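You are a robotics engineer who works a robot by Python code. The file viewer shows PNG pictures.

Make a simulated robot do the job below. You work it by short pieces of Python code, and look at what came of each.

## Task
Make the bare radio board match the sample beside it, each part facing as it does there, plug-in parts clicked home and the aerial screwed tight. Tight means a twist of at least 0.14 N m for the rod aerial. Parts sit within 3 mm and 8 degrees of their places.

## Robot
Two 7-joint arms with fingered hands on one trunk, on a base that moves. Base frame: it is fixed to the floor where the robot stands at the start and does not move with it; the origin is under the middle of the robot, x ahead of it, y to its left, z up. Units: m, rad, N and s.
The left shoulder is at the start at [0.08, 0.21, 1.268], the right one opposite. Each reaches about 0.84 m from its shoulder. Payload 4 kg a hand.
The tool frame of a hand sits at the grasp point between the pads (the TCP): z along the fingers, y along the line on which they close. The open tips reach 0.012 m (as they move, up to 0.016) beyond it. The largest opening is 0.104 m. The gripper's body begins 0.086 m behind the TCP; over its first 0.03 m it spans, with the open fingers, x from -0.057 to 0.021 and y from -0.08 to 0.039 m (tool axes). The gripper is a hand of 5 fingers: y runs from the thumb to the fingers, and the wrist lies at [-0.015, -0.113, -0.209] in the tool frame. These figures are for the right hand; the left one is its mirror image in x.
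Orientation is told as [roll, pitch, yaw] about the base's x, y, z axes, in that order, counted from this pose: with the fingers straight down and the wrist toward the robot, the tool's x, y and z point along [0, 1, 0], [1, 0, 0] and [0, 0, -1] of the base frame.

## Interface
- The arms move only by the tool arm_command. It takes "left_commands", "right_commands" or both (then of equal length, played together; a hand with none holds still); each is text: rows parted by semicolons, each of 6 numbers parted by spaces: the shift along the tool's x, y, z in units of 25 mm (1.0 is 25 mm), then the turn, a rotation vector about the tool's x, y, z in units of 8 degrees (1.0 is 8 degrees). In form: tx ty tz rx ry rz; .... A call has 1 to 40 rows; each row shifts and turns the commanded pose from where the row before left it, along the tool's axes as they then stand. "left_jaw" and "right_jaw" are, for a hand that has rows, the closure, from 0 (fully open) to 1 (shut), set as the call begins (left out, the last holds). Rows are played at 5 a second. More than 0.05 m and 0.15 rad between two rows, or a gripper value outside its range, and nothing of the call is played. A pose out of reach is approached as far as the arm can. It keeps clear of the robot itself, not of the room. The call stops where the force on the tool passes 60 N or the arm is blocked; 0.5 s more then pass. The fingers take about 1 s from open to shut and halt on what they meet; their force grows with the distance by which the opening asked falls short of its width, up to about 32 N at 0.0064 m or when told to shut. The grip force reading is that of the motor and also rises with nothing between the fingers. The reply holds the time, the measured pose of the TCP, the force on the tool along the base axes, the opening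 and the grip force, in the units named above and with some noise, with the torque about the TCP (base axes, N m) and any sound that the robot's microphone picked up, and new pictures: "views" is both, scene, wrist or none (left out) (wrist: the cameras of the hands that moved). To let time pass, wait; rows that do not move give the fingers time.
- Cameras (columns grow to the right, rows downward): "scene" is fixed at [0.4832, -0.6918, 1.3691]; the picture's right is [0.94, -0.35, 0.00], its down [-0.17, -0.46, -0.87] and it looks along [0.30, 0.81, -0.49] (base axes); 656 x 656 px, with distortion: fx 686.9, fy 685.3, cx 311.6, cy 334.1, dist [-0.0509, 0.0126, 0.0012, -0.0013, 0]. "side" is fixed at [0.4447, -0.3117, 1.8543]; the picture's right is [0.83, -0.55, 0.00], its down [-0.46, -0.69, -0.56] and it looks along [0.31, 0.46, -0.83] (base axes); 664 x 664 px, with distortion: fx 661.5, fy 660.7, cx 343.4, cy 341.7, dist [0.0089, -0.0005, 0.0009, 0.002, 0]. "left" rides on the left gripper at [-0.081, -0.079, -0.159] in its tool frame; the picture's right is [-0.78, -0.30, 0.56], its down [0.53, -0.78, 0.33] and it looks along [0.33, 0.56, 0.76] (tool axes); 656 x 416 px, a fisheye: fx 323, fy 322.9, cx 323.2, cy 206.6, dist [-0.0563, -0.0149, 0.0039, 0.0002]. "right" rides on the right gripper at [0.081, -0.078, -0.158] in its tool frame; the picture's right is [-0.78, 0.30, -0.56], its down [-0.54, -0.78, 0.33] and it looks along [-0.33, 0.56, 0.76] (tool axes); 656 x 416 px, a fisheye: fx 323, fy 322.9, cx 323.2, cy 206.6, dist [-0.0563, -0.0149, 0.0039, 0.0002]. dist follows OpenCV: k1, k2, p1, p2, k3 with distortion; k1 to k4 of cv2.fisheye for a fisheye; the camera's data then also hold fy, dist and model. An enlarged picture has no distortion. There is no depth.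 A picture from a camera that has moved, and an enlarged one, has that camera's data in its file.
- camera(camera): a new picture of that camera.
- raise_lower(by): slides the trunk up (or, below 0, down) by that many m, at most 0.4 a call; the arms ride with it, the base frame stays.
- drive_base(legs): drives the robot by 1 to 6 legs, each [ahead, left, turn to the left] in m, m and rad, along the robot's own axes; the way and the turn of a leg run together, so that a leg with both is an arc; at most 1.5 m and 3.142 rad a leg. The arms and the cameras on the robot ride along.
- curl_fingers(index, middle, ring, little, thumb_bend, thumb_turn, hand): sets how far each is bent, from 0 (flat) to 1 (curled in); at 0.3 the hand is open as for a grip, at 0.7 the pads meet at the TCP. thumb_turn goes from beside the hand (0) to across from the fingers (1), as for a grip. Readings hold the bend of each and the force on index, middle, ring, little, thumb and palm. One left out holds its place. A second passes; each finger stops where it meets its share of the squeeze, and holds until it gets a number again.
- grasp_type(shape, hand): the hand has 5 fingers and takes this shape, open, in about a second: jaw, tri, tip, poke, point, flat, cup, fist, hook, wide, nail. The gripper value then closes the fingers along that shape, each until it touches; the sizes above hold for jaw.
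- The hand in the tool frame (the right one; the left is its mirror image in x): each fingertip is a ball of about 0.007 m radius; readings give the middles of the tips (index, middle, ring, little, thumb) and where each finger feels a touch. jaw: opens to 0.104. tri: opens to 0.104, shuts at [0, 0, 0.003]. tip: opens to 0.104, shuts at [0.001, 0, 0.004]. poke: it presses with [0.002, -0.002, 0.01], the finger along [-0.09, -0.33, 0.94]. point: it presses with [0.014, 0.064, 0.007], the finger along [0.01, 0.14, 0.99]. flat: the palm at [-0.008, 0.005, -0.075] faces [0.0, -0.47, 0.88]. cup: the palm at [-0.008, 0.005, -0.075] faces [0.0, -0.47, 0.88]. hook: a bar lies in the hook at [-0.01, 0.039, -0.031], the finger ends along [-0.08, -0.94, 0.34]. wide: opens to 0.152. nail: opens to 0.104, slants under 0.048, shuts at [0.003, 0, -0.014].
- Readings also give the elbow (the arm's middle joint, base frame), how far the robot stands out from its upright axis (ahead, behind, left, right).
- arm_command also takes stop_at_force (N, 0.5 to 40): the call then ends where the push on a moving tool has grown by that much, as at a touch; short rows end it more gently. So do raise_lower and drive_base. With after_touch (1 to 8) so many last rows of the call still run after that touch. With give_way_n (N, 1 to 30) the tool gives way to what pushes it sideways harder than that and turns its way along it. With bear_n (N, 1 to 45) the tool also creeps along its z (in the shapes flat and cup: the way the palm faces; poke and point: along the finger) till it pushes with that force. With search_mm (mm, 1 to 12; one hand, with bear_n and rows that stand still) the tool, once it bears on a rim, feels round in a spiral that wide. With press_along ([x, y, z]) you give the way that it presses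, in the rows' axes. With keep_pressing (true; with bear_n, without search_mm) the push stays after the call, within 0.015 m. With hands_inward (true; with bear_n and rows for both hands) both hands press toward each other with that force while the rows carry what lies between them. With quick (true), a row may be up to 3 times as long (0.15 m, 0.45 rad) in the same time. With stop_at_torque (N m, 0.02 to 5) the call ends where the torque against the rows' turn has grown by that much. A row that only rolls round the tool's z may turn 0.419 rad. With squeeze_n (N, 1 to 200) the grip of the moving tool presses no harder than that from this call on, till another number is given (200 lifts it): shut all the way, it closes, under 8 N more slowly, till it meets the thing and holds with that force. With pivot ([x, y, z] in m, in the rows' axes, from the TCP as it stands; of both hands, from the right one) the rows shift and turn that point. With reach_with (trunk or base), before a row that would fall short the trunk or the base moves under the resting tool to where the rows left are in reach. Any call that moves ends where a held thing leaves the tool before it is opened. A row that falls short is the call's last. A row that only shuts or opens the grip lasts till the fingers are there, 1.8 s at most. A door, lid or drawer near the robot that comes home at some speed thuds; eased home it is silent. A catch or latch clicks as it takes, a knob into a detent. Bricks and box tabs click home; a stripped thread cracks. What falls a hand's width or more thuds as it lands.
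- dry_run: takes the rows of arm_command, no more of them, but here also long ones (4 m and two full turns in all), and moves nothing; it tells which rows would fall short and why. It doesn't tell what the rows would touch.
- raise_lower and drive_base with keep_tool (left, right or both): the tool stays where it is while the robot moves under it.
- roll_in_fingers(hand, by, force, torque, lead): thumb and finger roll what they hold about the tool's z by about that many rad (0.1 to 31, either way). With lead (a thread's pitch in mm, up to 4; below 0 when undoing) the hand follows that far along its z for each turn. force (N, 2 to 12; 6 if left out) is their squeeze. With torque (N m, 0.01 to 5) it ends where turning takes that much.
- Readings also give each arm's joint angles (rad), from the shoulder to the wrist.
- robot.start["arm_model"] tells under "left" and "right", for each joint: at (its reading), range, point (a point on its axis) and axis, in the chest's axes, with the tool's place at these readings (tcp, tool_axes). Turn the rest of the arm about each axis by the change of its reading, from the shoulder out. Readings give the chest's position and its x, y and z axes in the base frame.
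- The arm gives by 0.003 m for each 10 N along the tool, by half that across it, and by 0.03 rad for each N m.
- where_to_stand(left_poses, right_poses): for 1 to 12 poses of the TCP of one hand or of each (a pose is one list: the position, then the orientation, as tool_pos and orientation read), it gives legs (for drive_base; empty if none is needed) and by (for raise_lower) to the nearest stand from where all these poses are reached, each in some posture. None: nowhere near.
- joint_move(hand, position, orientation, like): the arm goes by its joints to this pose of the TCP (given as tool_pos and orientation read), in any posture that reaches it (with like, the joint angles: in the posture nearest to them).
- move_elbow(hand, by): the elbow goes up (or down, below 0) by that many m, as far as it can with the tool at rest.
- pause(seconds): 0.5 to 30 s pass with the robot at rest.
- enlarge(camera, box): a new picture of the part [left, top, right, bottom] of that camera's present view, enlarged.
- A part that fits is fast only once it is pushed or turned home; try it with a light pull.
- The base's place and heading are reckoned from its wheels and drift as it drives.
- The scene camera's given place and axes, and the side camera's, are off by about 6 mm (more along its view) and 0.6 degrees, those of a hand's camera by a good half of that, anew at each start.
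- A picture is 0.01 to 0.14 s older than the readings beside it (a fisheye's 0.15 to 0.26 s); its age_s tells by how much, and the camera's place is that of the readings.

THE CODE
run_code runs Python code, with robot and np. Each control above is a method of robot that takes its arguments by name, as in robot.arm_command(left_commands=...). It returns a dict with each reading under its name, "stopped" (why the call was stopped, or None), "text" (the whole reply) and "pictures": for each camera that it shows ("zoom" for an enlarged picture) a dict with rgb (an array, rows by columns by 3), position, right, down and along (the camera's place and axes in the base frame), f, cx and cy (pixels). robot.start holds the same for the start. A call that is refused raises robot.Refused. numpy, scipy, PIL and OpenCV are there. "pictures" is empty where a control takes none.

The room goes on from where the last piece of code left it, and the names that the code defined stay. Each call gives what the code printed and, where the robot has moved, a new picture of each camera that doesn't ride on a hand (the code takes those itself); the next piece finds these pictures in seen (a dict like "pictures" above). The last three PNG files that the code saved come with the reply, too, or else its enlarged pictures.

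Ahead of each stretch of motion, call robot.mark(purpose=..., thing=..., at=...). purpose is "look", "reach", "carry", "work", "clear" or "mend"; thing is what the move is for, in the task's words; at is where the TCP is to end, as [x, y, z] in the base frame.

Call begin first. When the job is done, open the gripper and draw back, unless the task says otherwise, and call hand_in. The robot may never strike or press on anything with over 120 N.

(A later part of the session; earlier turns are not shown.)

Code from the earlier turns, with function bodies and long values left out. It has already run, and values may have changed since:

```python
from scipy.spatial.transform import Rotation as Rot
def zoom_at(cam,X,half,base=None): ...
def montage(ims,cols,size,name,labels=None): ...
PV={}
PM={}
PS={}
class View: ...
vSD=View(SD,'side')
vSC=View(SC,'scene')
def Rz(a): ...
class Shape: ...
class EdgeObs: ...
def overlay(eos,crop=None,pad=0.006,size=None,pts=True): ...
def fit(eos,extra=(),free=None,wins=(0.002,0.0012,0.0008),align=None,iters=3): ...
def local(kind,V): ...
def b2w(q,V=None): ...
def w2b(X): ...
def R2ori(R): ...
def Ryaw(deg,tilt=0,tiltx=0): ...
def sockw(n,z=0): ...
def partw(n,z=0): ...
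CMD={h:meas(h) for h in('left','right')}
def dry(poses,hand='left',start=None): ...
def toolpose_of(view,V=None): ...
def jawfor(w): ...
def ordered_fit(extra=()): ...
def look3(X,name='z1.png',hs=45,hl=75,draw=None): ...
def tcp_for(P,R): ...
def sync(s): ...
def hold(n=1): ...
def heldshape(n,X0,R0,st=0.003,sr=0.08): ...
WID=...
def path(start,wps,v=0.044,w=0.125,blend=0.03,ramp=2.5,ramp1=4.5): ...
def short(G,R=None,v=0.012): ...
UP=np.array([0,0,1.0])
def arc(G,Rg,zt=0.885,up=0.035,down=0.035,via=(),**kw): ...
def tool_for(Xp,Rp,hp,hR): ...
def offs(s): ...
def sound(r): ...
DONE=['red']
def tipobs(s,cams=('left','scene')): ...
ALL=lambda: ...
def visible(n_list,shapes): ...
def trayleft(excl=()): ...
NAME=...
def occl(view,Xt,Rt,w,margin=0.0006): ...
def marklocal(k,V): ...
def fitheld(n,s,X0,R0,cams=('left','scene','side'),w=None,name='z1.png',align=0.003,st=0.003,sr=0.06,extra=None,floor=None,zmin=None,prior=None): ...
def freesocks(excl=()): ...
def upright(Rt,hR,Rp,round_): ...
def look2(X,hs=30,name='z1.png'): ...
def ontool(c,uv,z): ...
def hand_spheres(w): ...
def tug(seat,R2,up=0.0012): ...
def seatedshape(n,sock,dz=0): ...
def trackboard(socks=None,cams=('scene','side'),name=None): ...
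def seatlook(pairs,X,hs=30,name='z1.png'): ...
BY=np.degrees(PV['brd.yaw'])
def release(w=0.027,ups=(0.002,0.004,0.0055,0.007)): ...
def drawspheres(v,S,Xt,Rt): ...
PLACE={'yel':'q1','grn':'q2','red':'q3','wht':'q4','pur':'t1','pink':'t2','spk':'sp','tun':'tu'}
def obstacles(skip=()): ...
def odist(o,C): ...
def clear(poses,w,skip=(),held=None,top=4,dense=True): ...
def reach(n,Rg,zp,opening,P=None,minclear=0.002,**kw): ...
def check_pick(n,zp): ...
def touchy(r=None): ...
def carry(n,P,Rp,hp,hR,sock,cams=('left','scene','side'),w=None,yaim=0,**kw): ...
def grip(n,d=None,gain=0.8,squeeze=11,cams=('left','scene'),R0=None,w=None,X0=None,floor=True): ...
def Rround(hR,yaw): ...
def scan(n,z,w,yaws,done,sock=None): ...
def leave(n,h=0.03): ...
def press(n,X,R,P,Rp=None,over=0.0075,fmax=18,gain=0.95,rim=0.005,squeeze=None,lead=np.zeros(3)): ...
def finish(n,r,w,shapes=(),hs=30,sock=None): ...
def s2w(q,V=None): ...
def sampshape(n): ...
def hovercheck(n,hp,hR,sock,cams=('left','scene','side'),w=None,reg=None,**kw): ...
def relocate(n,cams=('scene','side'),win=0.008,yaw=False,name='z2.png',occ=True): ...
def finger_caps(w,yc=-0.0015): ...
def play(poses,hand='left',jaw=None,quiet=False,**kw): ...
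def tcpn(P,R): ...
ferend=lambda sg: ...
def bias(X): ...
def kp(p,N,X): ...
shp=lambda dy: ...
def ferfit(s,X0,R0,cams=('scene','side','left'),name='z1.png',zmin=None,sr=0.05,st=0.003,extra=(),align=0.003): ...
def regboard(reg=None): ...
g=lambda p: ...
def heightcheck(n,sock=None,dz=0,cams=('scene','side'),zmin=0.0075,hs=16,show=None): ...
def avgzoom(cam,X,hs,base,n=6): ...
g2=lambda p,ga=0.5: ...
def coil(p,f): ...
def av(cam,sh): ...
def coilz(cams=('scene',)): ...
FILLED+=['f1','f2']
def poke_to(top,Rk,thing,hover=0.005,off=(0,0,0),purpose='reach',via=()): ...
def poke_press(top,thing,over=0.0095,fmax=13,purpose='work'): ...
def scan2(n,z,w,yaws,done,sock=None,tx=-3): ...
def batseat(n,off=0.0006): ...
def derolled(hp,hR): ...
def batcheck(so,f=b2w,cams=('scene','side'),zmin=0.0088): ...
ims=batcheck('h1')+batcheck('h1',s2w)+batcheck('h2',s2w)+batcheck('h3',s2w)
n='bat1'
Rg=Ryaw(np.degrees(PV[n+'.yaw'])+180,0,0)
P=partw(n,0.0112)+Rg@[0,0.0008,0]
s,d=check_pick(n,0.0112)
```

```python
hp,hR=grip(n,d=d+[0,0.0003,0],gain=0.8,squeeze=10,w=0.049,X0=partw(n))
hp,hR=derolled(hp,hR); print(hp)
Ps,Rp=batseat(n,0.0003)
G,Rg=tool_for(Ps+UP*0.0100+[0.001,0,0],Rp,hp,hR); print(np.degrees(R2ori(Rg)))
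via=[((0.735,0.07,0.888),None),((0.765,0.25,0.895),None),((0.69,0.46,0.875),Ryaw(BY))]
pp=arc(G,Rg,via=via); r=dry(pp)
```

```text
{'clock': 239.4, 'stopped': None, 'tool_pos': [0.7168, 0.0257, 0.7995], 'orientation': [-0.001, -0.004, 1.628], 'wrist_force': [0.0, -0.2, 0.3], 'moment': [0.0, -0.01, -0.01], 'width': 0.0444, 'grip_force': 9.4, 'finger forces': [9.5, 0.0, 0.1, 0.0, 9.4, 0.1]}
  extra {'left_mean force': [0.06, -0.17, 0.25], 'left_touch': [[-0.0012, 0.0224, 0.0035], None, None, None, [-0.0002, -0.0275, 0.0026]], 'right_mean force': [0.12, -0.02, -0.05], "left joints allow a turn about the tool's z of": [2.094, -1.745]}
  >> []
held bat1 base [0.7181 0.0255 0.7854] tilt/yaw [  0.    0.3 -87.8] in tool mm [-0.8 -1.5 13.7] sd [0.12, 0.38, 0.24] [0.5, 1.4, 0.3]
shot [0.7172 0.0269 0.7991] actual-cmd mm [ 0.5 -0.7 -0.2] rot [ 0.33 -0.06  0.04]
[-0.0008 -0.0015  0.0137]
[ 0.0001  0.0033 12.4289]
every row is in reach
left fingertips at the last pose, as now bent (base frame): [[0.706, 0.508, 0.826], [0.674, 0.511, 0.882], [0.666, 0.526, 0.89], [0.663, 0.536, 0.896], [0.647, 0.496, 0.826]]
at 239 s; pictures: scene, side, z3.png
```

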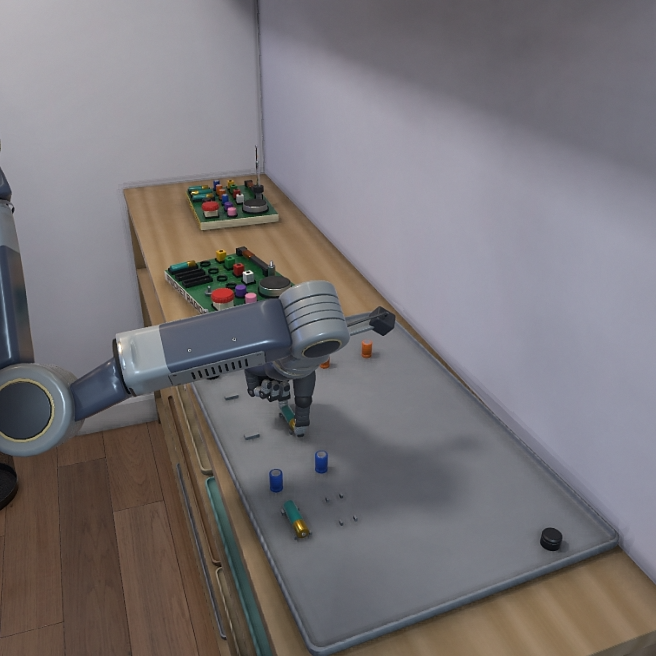

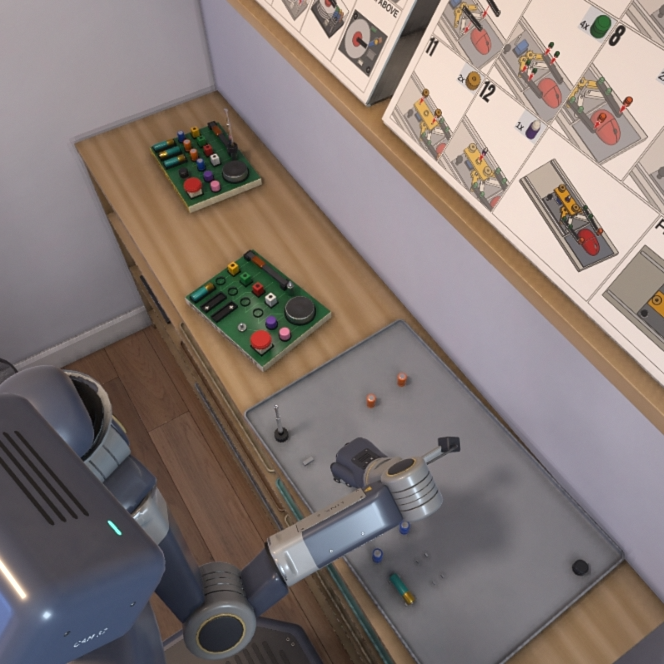

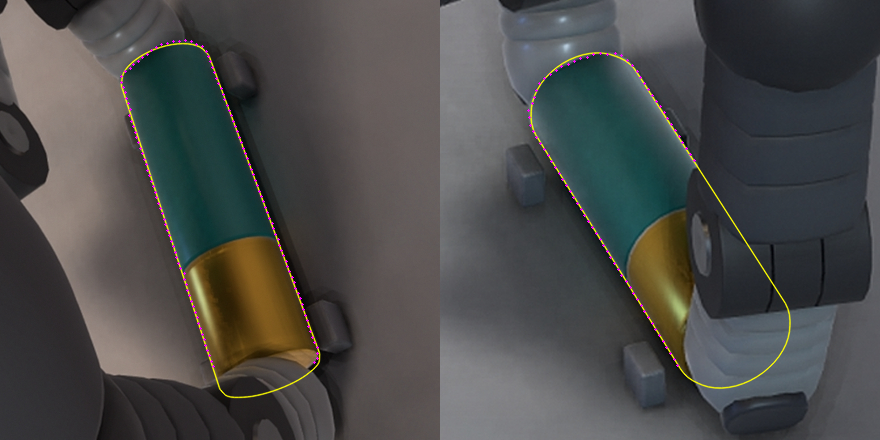

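```python
X,R,hp,hR=carry(n,Ps+UP*0.0100+[0.001,0,0],Rp,hp,hR,PLACE[n],w=0.049,via=via)
print('from seat',((w2b(X+R@[0,0,0.007])-w2b(Ps+UP*0.007))*1e3).round(2))
```

```text
rows 18 | clear: h2 7.2, h1 21.1, h3 21.4, bat2 22.4
{'clock': 243.9, 'stopped': None, 'tool_pos': [0.6778, 0.5034, 0.8313], 'orientation': [0.004, -0.008, 0.217], 'wrist_force': [-0.9, 0.3, 0.5], 'moment': [0.03, -0.01, -0.02], 'width': 0.0428, 'grip_force': 10.0, 'finger forces': [9.1, 0.0, 0.1, 0.1, 9.2, 0.0]}
  extra {'left_touch': [[-0.0002, 0.0244, 0.0044], None, None, None, [-0.0008, -0.0266, 0.0036]], "left joints allow a turn about the tool's z of": [1.396, -2.967]}
  >> []
elbow [0.554, 0.1989, 0.9751] [0.522, 0.803, 1.025, 1.283, -0.051, -1.525, -1.246]
pinch shifted 0.0014500000000000016
shot [0.6785 0.504  0.8302] actual-cmd mm [-0.8  0.3  2.3] rot [ 0.34 -0.25  0.03]
held bat1 base [0.6789 0.5023 0.816 ] tilt/yaw [   0.4   -0.1 -166.8] in tool mm [-1.8 -0.1 13.9] sd [0.15, 0.17, 0.15] [3.2, 0.9, 0.5]
from socket (board axes, mm) [ 2.1  -0.75 13.88] board yaw 11.5
from seat [ 1.81 -0.7  11.88]
at 244 s; pictures: scene, side, z2.png, z1.png
```

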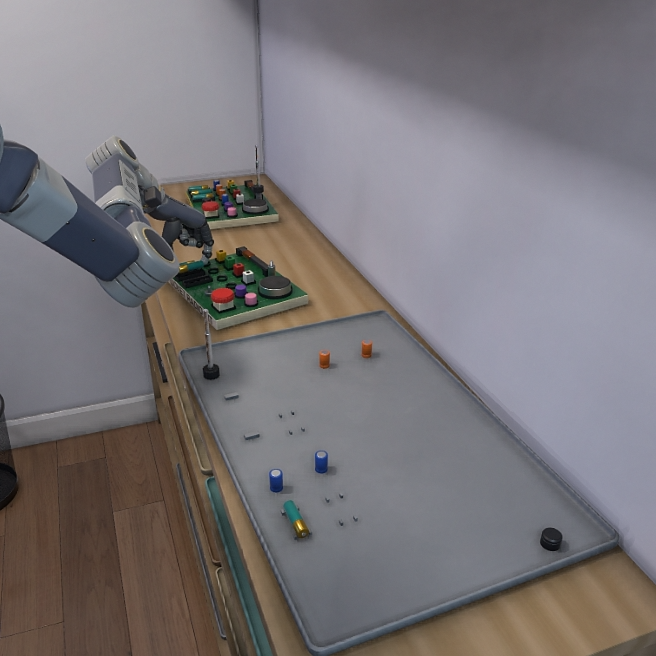

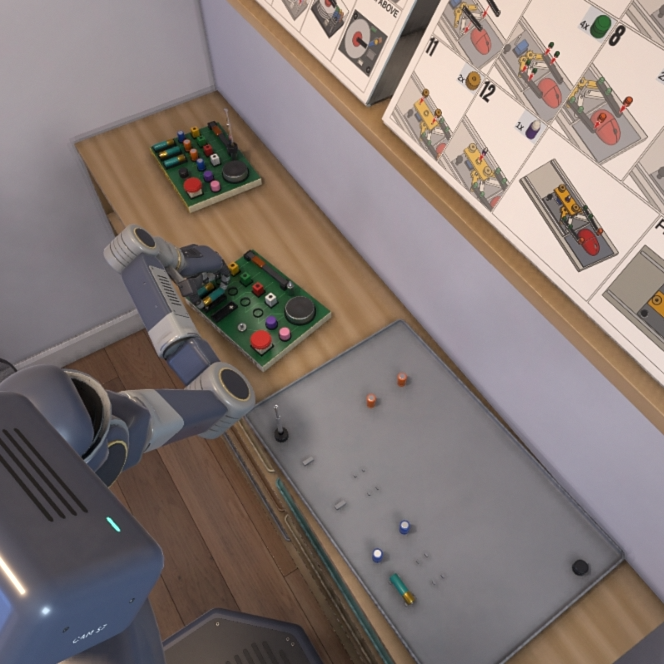

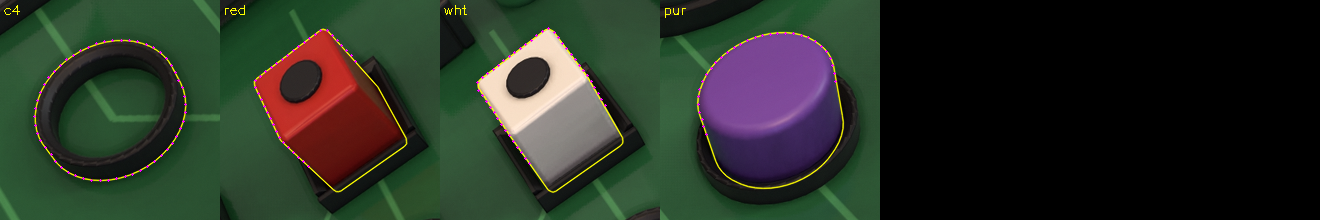

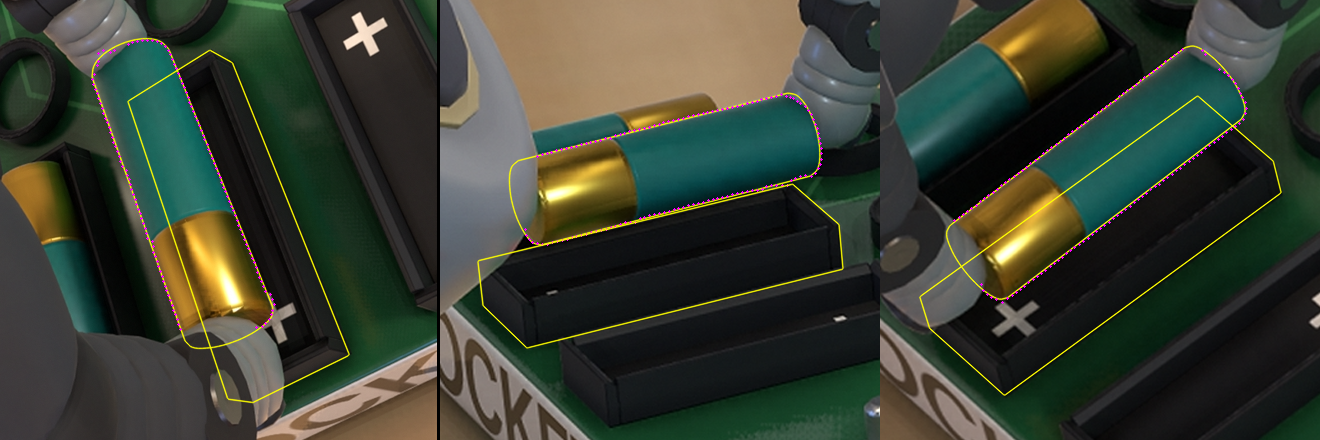

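```python
Ps,_=batseat(n,0.0005)
Rp=Rz(PV['brd.yaw']+np.pi)@Rot.from_euler('x',Rot.from_matrix(R).as_euler('xyz')[0]).as_matrix()
r=press(n,X,R,Ps,Rp=Rp,rim=0.0061,gain=0.85,over=0.0035,fmax=10)
X,R,hp,hR=hovercheck(n,hp,hR,PLACE[n],w=0.049,zmin=PV['brd.z']+0.009)
print('from seat',((w2b(X+R@[0,0,0.007])-w2b(Ps+UP*0.007))*1e3).round(2))
```

```text
{'clock': 246.1, 'stopped': None, 'tool_pos': [0.6776, 0.5024, 0.8168], 'orientation': [0.005, -0.01, 0.195], 'wrist_force': [0.0, -1.0, 5.6], 'moment': [-0.01, -0.01, 0.01], 'width': 0.0429, 'grip_force': 10.6, 'finger forces': [12.4, 0.0, 0.0, 0.0, 11.0, 0.1]}
  extra {'left_touch': [[0.0007, 0.0244, 0.0045], None, None, None, [0.0006, -0.027, 0.0028]], "left joints allow a turn about the tool's z of": [1.222, -2.967]}
  >> []
seat z expected 0.8181 now 0.8168
shot [0.6774 0.5029 0.8181] actual-cmd mm [-0.5 -1.1  5.6] rot [ 0.48 -0.51  0.13]
held bat1 base [0.6774 0.5023 0.8042] tilt/yaw [   0.5   -0.  -167.6] in tool mm [-0.7 -0.3 13.9] sd [0.15, 0.18, 0.15] [3.3, 0.9, 0.5]
from socket (board axes, mm) [ 0.6  -0.4   2.02] board yaw 11.5
from seat [ 0.1  -0.33  0.01]
at 246 s; pictures: scene, side, z2.png, z1.png
```

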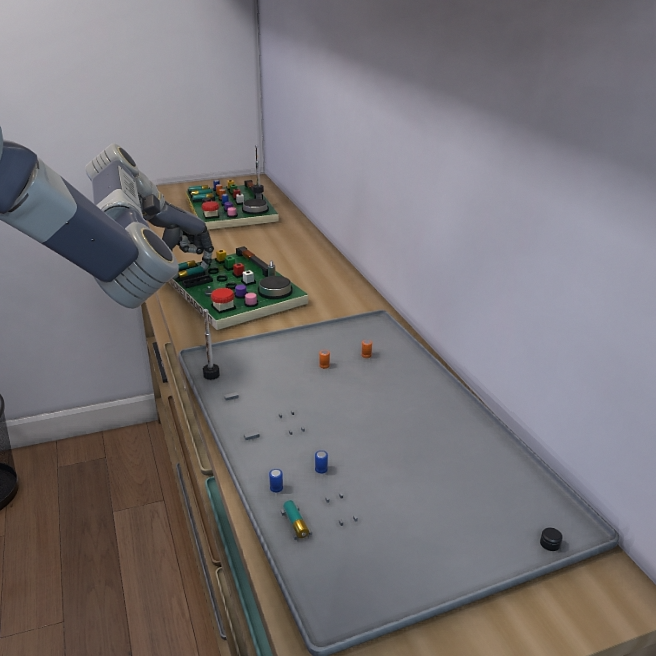

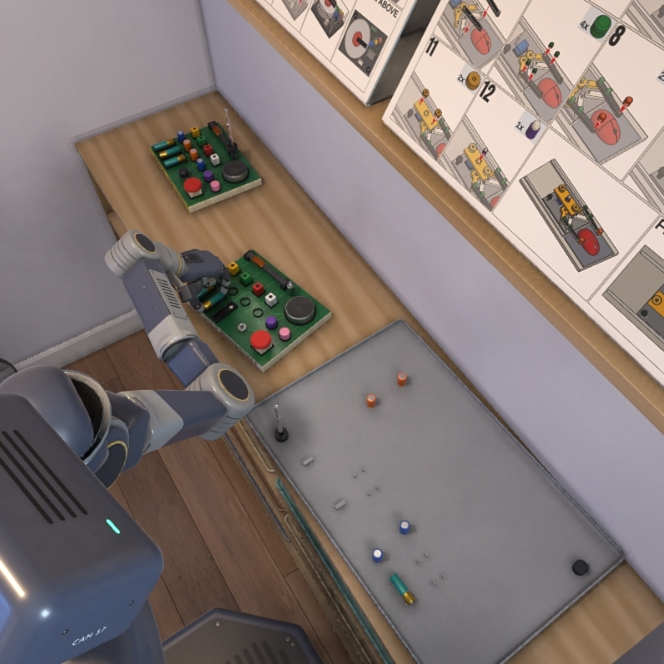

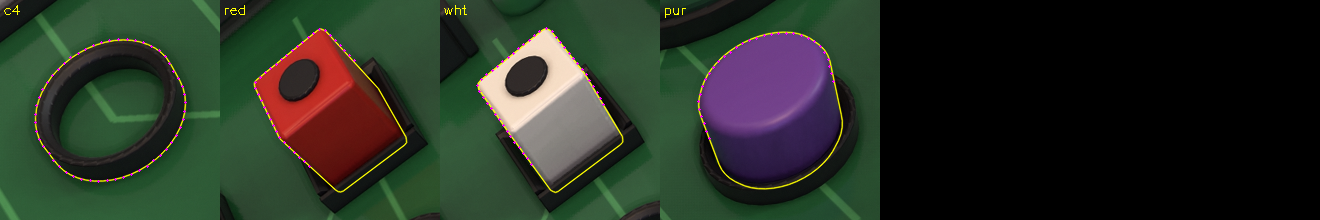

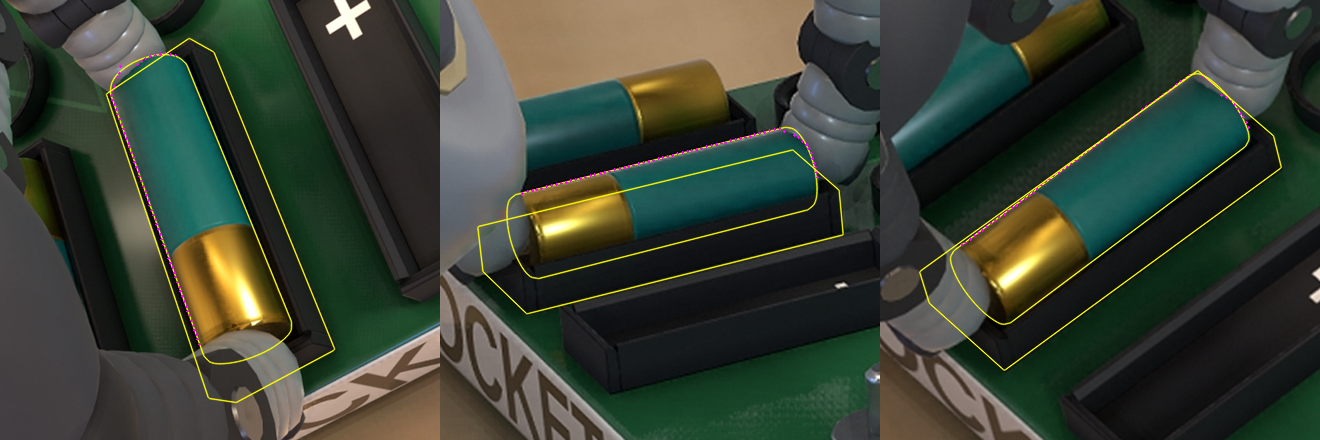

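```python
robot.mark(purpose='clear',thing=NAME[n],at=(CMD['left'][0]+UP*0.007).round(4).tolist())
r=release(0.060,ups=(0.002,0.004,0.0055,0.007))
montage(batcheck('h2'),2,500,'z1.png'); DONE.append(n); FILLED.append(PLACE[n])
n='bl2'
for yaw in(0,15,30,45,60):
    R=Ryaw(yaw,0,-3); G=tcp_for(partw(n,0.018),R); print(yaw,clear([(G+UP*z,R) for z in(0,0.02,0.04)],0.03,skip=[n]))
print(PV['cap.a'],PV['cap.h'],WID)
```

```text
released 0.0603 [0.1, 0.0, 0.0, 0.0, 0.1, 0.0] [0.2, -0.3, -0.1] [0.6771, 0.5028, 0.8224] HEARD None 247.4
h2 b2w offset mm [0.74, -0.35, -0.04] pitch 0.53
0 bl1 19.6, bat3 31.2, blk2 75.9, blk1 159.2
15 bl1 18.1, bat3 28.7, blk2 74.4, blk1 156.6
30 bl1 20.4, bat3 23.5, blk2 74.2, blk1 156.4
45 bat3 18.3, bl1 25.8, blk2 75.0, blk1 159.1
60 bat3 13.7, bl1 33.0, blk2 72.2, blk1 163.4
0.007925687875096114 0.025149808212397286 {'cap': 0.016, 'can': 0.016, 'tr': 0.02, 'spk': 0.0565, 'knob': 0.022, 'dial': 0.039, 'nut': 0.024, 'tun': 0.028, 'bat': 0.014, 'fer': 0.0125}
at 247 s; pictures: scene, side, z1.png
```

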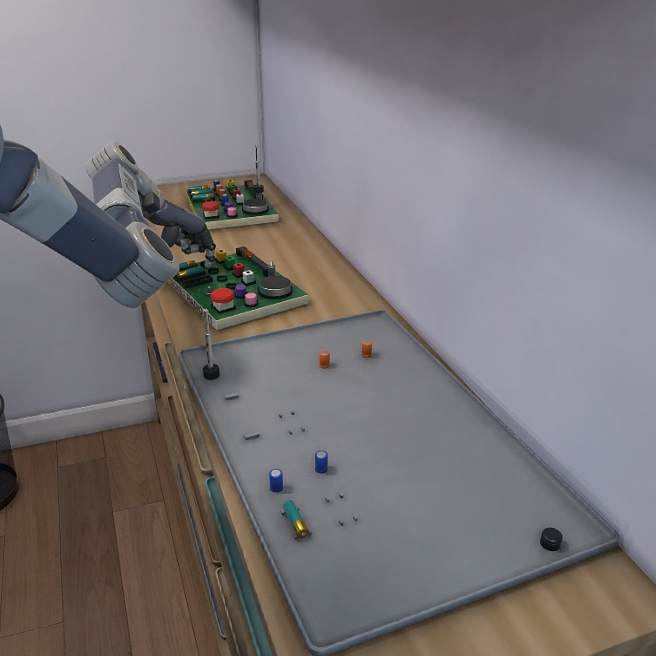

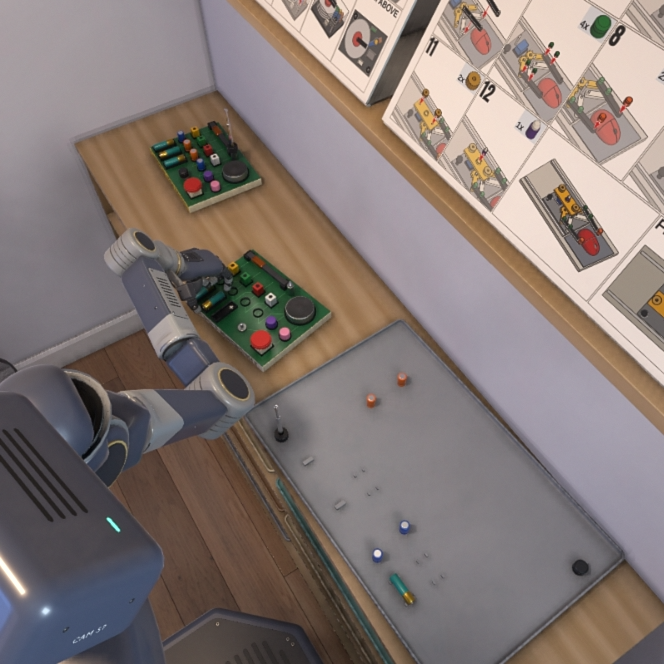

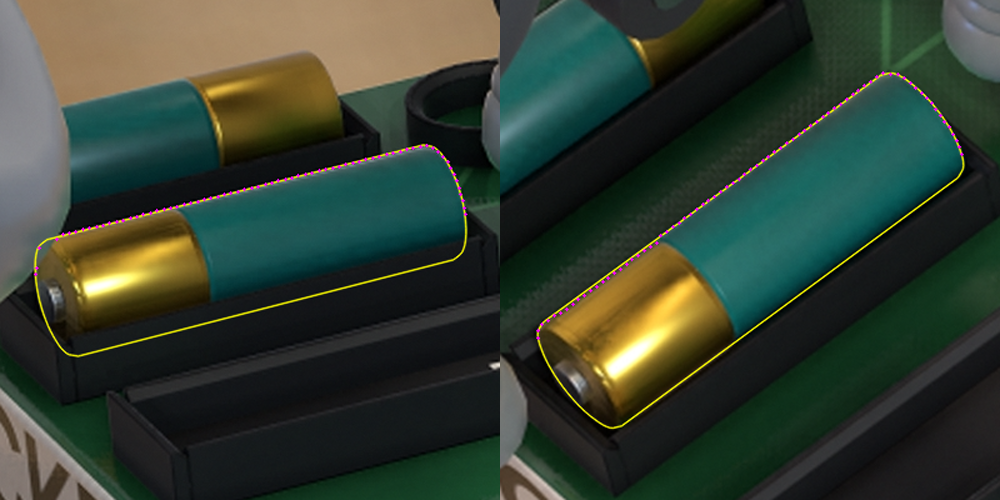

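```python
Rg=Ryaw(20,0,-3)
r=reach(n,Rg,0.0175,0.030,via=[((0.705,0.44,0.885),None),((0.755,0.20,0.892),None),((0.685,-0.05,0.88),Rg)],down=0.04)
s,d=check_pick(n,0.0175)
```

```text
rows 20 | clear: bl1 18.3, bat1 24.5, bat3 26.9, h2 30.8
{'clock': 252.5, 'stopped': None, 'tool_pos': [0.6606, -0.0914, 0.8074], 'orientation': [0.005, -0.054, 0.352], 'wrist_force': [-0.3, -0.8, -0.1], 'moment': [-0.01, 0.03, -0.03], 'width': 0.029, 'grip_force': 0.1, 'finger forces': [0.1, 0.0, 0.0, 0.0, 0.0, 0.0]}
  extra {"left joints allow a turn about the tool's z of": [2.443, -2.618]}
  >> []
elbow [0.3538, 0.0862, 0.8907] [-1.524, 0.127, 0.654, 1.805, -0.728, -1.604, 1.073] tips [-0.0003, 0.0217, 0.0038] [0.0006, -0.0228, 0.0031]
shot [ 0.6601 -0.0925  0.8079] actual-cmd mm [ 0.9 -2.   1.7] rot [ 0.37 -0.07  0.05]
part minus pinch, tool mm [ 2.2 -0.3  1.7]
at 253 s; pictures: scene, side, z2.png
```

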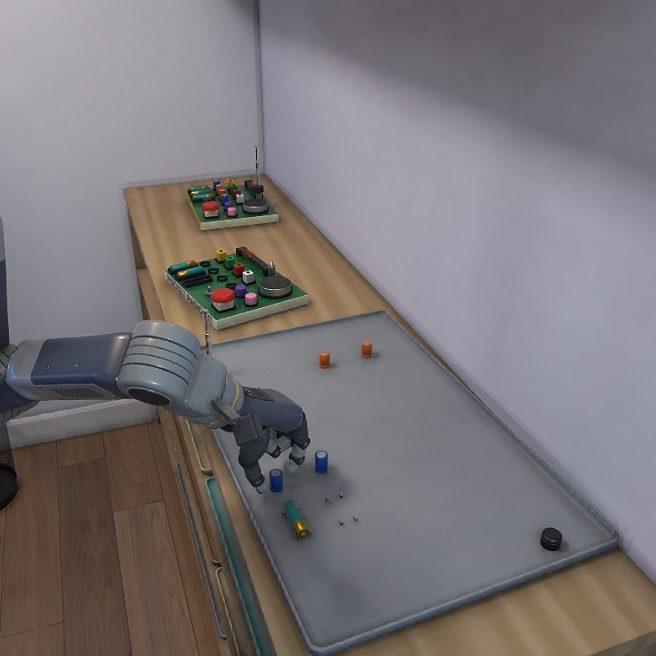

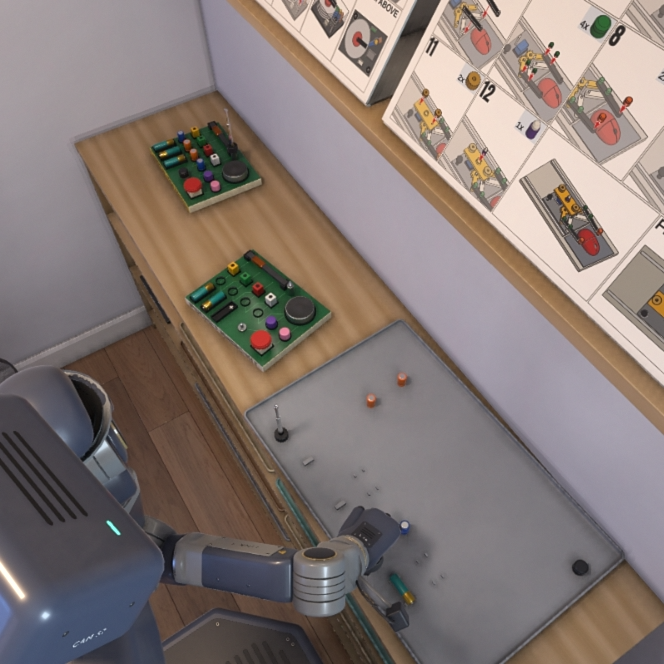

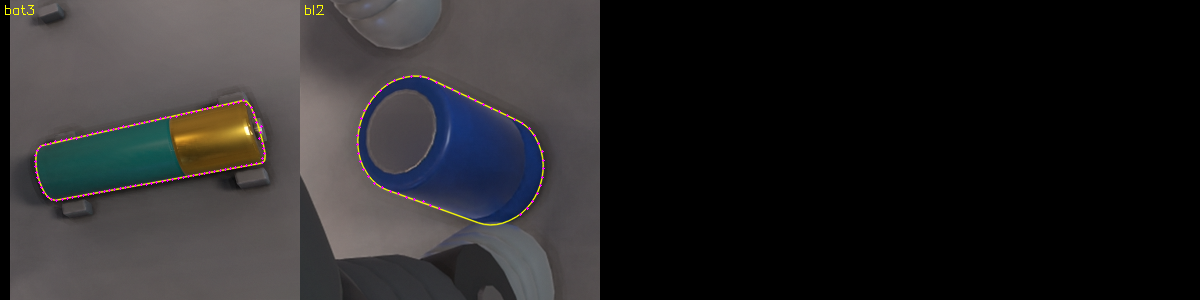

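```python
def centre_and_grip(n,d,zp,gain=0.8,squeeze=8,tol=0.0009,**kw):
    if np.abs(d[[0,2]]).max()>0.0007 or abs(d[1])>0.0015:
        A,RA=CMD['left']; play([(A+gain*(RA@np.array(d)),RA)],quiet=True)
        s,d=check_pick(n,zp)
        if abs(d[0])>tol: return None,d
    return grip(n,d=None,squeeze=squeeze,**kw)
hp,hR=centre_and_grip(n,d,0.0175)
```

```text
shot [ 0.6604 -0.0891  0.8053] actual-cmd mm [ 2.  -0.2  0.3] rot [ 0.48 -0.09  0.06]
part minus pinch, tool mm [-0.9 -1.6 -1.1]
{'clock': 254.6, 'stopped': None, 'tool_pos': [0.6591, -0.0898, 0.8054], 'orientation': [0.008, -0.055, 0.351], 'wrist_force': [-0.5, -0.9, -0.4], 'moment': [0.0, 0.03, 0.01], 'width': 0.0129, 'grip_force': 8.4, 'finger forces': [7.2, 0.0, 0.1, 0.1, 7.3, 0.1]}
  extra {'left_mean force': [0.23, -0.12, 0.43], 'left_touch': [[-0.0011, 0.0073, 0.0043], None, None, None, [-0.0008, -0.0086, 0.0037]], 'right_mean force': [0.09, -0.05, 0.28], "left joints allow a turn about the tool's z of": [2.443, -2.618]}
  >> []
held bl2 base [ 0.6598 -0.0906  0.7856] tilt/yaw [-0.3 -1.5  0. ] in tool mm [-1.8 -1.6 19.6] sd [0.11, 0.29, 0.26] [0.4, 0.4, 3.3]
shot [ 0.6597 -0.0889  0.8053] actual-cmd mm [ 1.3 -0.   0.3] rot [ 0.51 -0.03  0.05]
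at 255 s; pictures: scene, side, z2.png, z3.png
```

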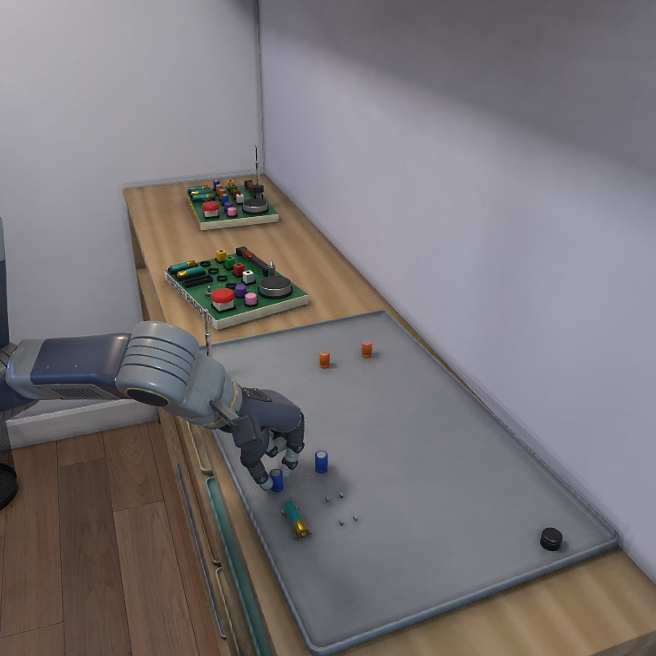

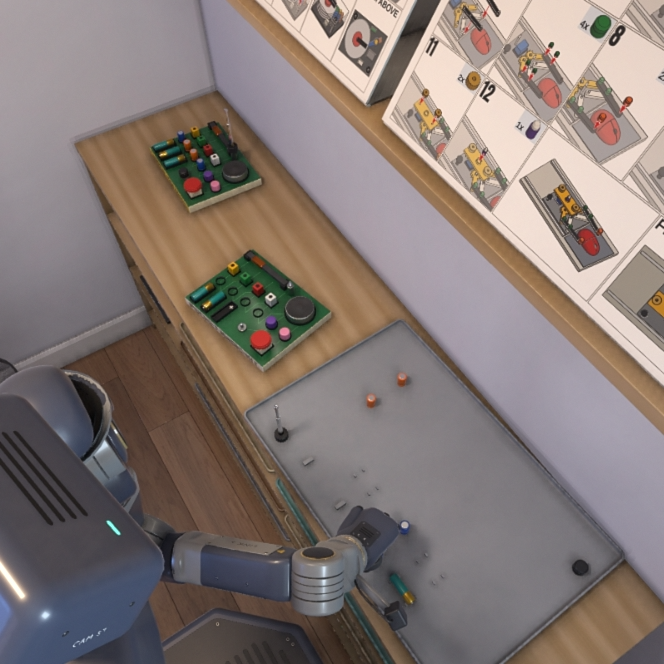

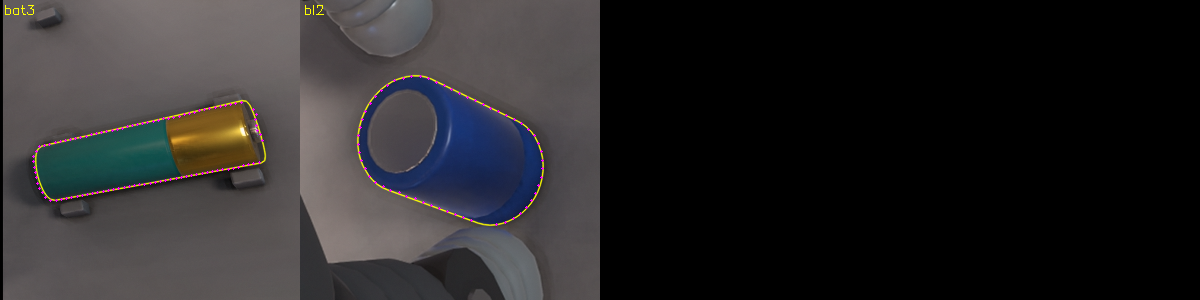

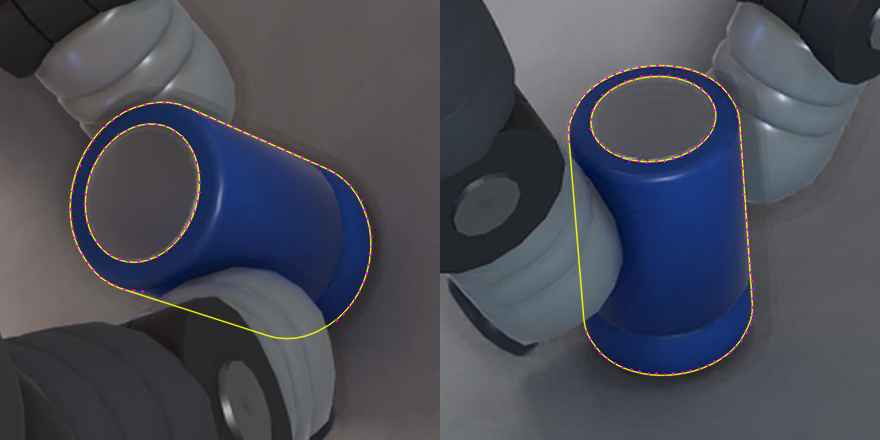

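```python
so=PLACE[n]
X,R,hp,hR=carry(n,sockw(so,0.009)+[0.001,0,0],Rround(hR,BY+50),hp,hR,so,via=[((0.69,-0.04,0.885),None),((0.765,0.20,0.895),None),((0.745,0.39,0.885),Ryaw(BY+50,0,-3))],down=0.04)
```

```text
rows 18 | clear: wht 10.9, red 15.6, pur 16.2, potshaft 28.3
{'clock': 259.3, 'stopped': None, 'tool_pos': [0.7386, 0.4312, 0.8326], 'orientation': [0.026, -0.039, 1.074], 'wrist_force': [-0.6, 0.2, -0.4], 'moment': [0.02, 0.01, 0.0], 'width': 0.0098, 'grip_force': 7.9, 'finger forces': [7.2, 0.0, 0.0, 0.0, 7.1, 0.0]}
  extra {'left_touch': [[-0.0002, 0.0068, 0.0034], None, None, None, [-0.0003, -0.0086, 0.0035]], "left joints allow a turn about the tool's z of": [2.618, -2.094]}
  >> []
elbow [0.531, 0.0794, 0.9423] [-0.07, 0.635, 1.038, 1.522, -0.611, -1.152, 0.042]
shot [0.7392 0.4314 0.8329] actual-cmd mm [ 0.6 -0.5  2.1] rot [ 0.35  0.25 -0.37]
held bl2 base [0.7395 0.4303 0.8125] tilt/yaw [ 0.6  1.5 40.5] in tool mm [-1.5 -1.4 20.6] sd [0.07, 0.19, 0.15] [0.5, 0.4, 3.2]
from socket (board axes, mm) [ 1.16 -0.33 10.33] board yaw 11.5
at 259 s; pictures: scene, side, z2.png, z1.png
```

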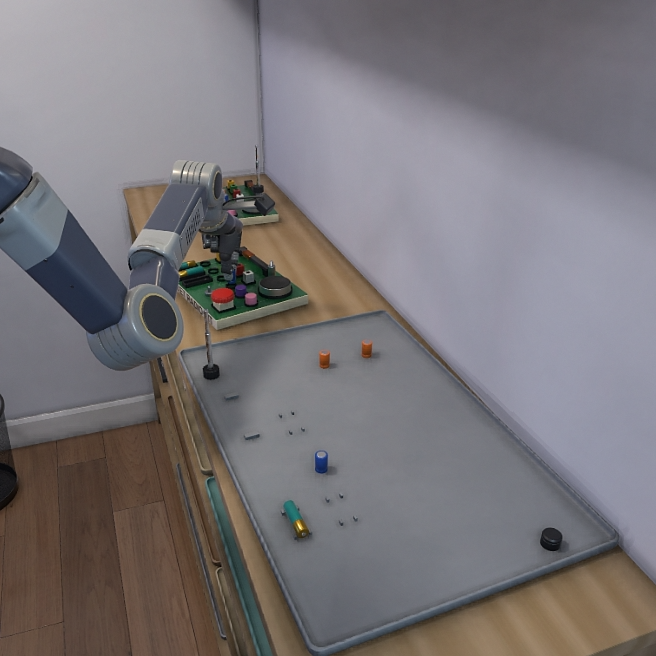

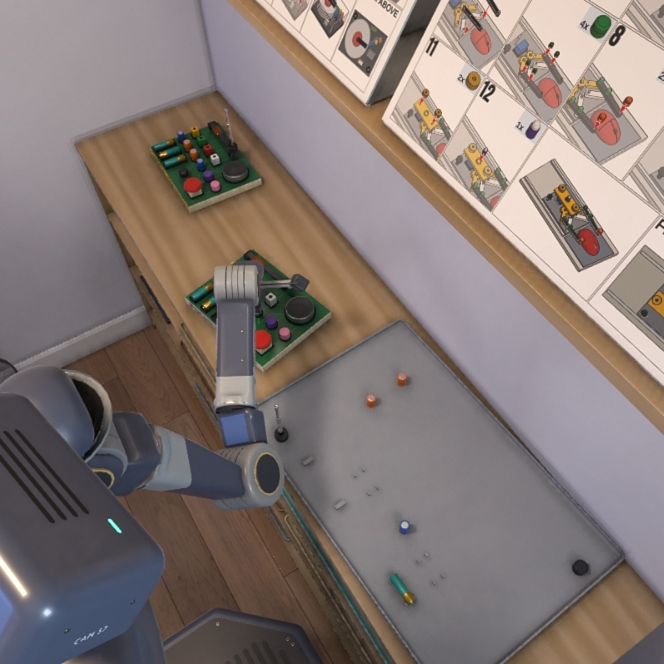

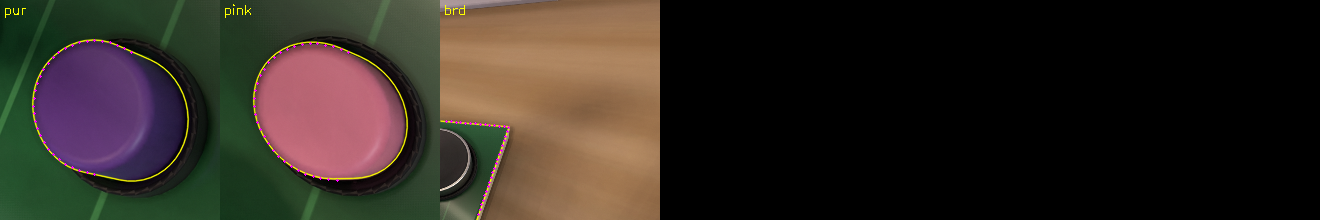

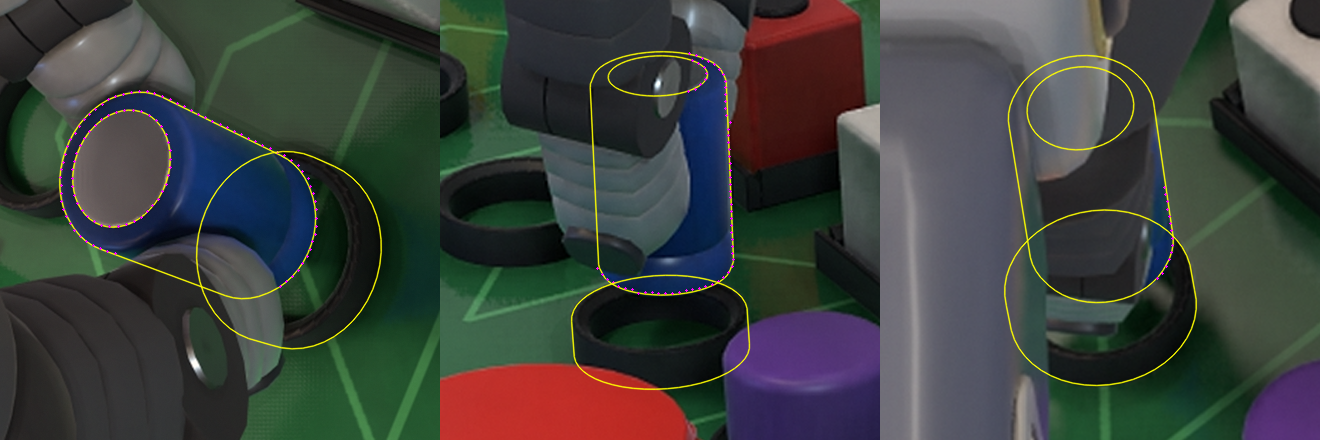

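```python
r=press(n,X,R,sockw(so),gain=0.8,squeeze=11)
finish(n,r,0.024)
```

```text
{'clock': 261.5, 'stopped': None, 'tool_pos': [0.7366, 0.4317, 0.8205], 'orientation': [0.004, -0.062, 1.074], 'wrist_force': [-1.3, 0.9, 9.3], 'moment': [0.0, -0.02, 0.0], 'width': 0.0103, 'grip_force': 10.8, 'finger forces': [11.7, 0.1, 0.1, 0.1, 11.7, 0.1]}
  extra {'left_touch': [[-0.0016, 0.0072, 0.0041], None, None, None, [0.0001, -0.0086, 0.003]], "left joints allow a turn about the tool's z of": [2.618, -2.094], 'heard': 'snap'}
  >> ['heard: snap']
seat z expected 0.8228 now 0.8205
released 0.0224 [0.0, 0.1, 0.1, 0.0, 0.1, 0.1] [-0.6, 0.1, 0.3] [0.7376, 0.4325, 0.8234] HEARD None 262.8
at 263 s; pictures: scene, side, z1.png
```

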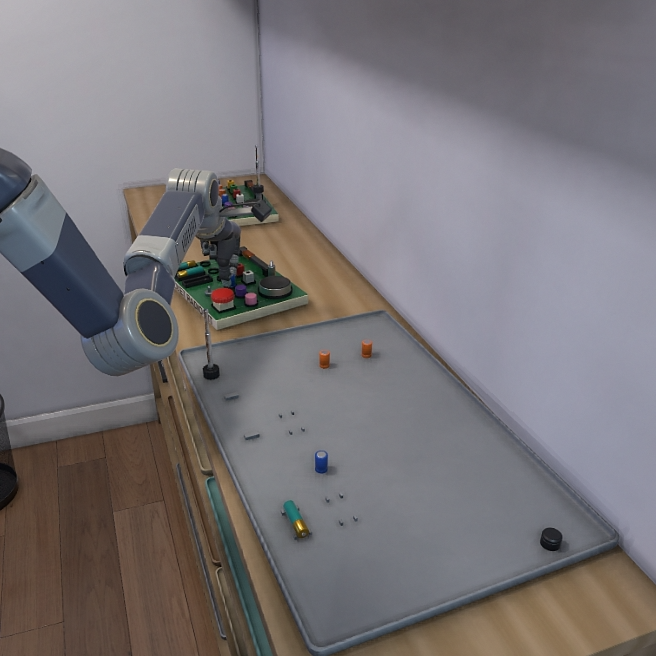

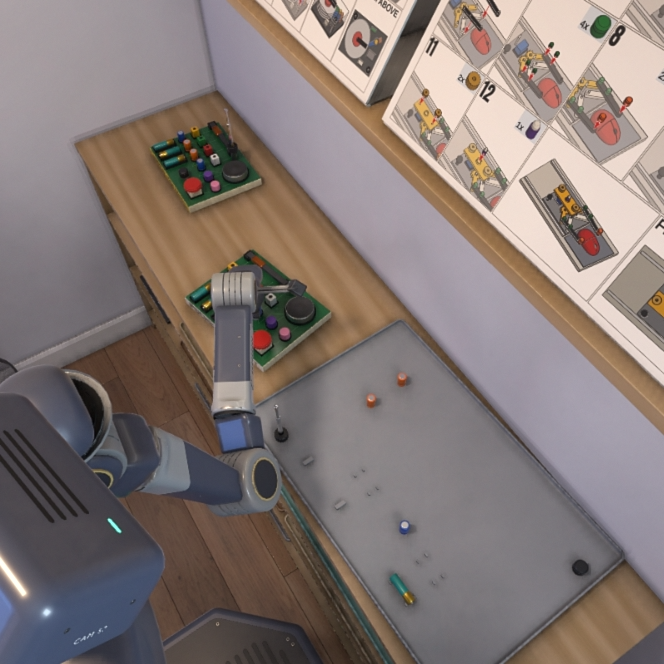

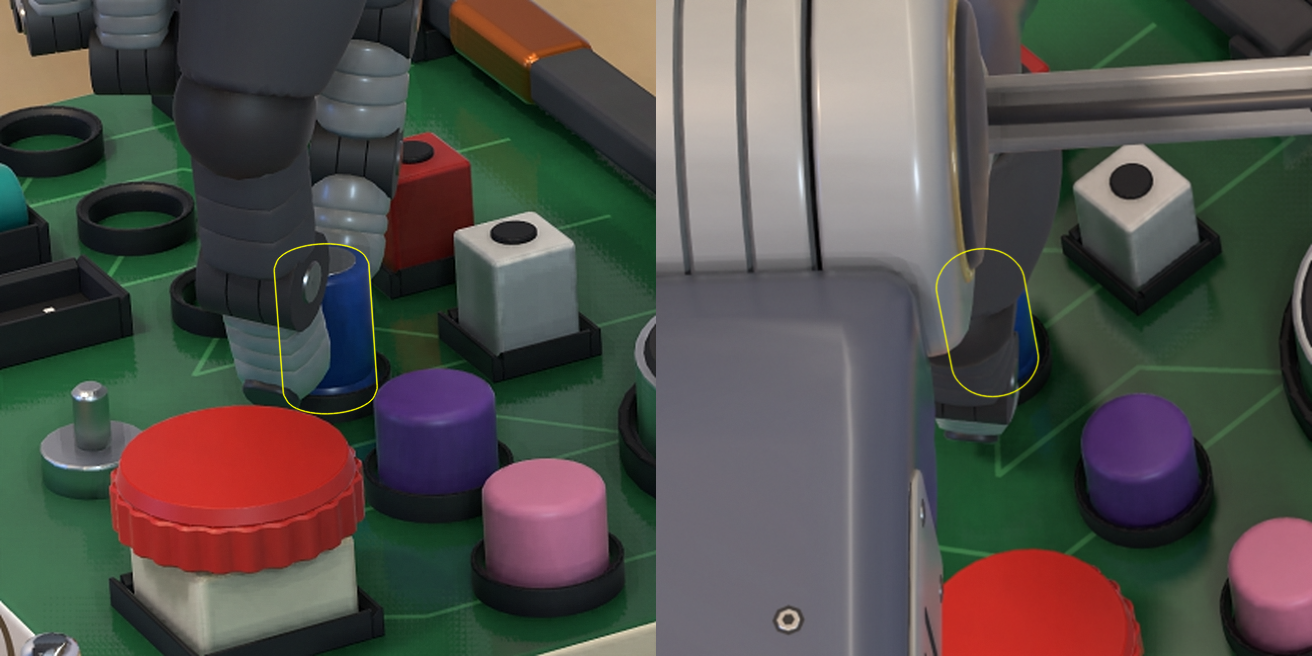

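```python
leave(n,0.032)
n='bat3'; Rg=Ryaw(np.degrees(PV[n+'.yaw']),0,0); P=partw(n,0.0112)+Rg@[0,0.0008,0]
r=reach(n,Rg,0.0112,0.062,P=P+UP*0.0005,up=0.015,via=[((0.75,0.37,0.895),None),((0.765,0.17,0.90),None),((0.685,-0.11,0.88),Rg)],down=0.045)
s,d=check_pick(n,0.0112)
```

```text
left bl2 heard None
rows 28 | clear: dial 31.1, wht 39.3, bl2 40.3, red 41.1
{'clock': 270.3, 'stopped': None, 'tool_pos': [0.6624, -0.1533, 0.8003], 'orientation': [0.0, 0.004, -1.546], 'wrist_force': [-0.7, -0.2, 0.0], 'moment': [-0.03, 0.02, -0.01], 'width': 0.0639, 'grip_force': 0.2, 'finger forces': [0.0, 0.0, 0.0, 0.0, 0.0, 0.0]}
  extra {"left joints allow a turn about the tool's z of": [2.618, -4.189]}
  >> []
elbow [0.4036, 0.04, 0.9031] [-0.902, 0.326, 0.569, 1.599, 0.421, -1.623, -1.134] tips [0.0, 0.038, 0.0041] [0.0, -0.0393, 0.0022]
shot [ 0.6635 -0.1541  0.8015] actual-cmd mm [ 1.  -0.5  1. ] rot [ 0.27 -0.11 -0.06]
part minus pinch, tool mm [-1.  -1.3  1.5]
at 270 s; pictures: scene, side, z2.png
```

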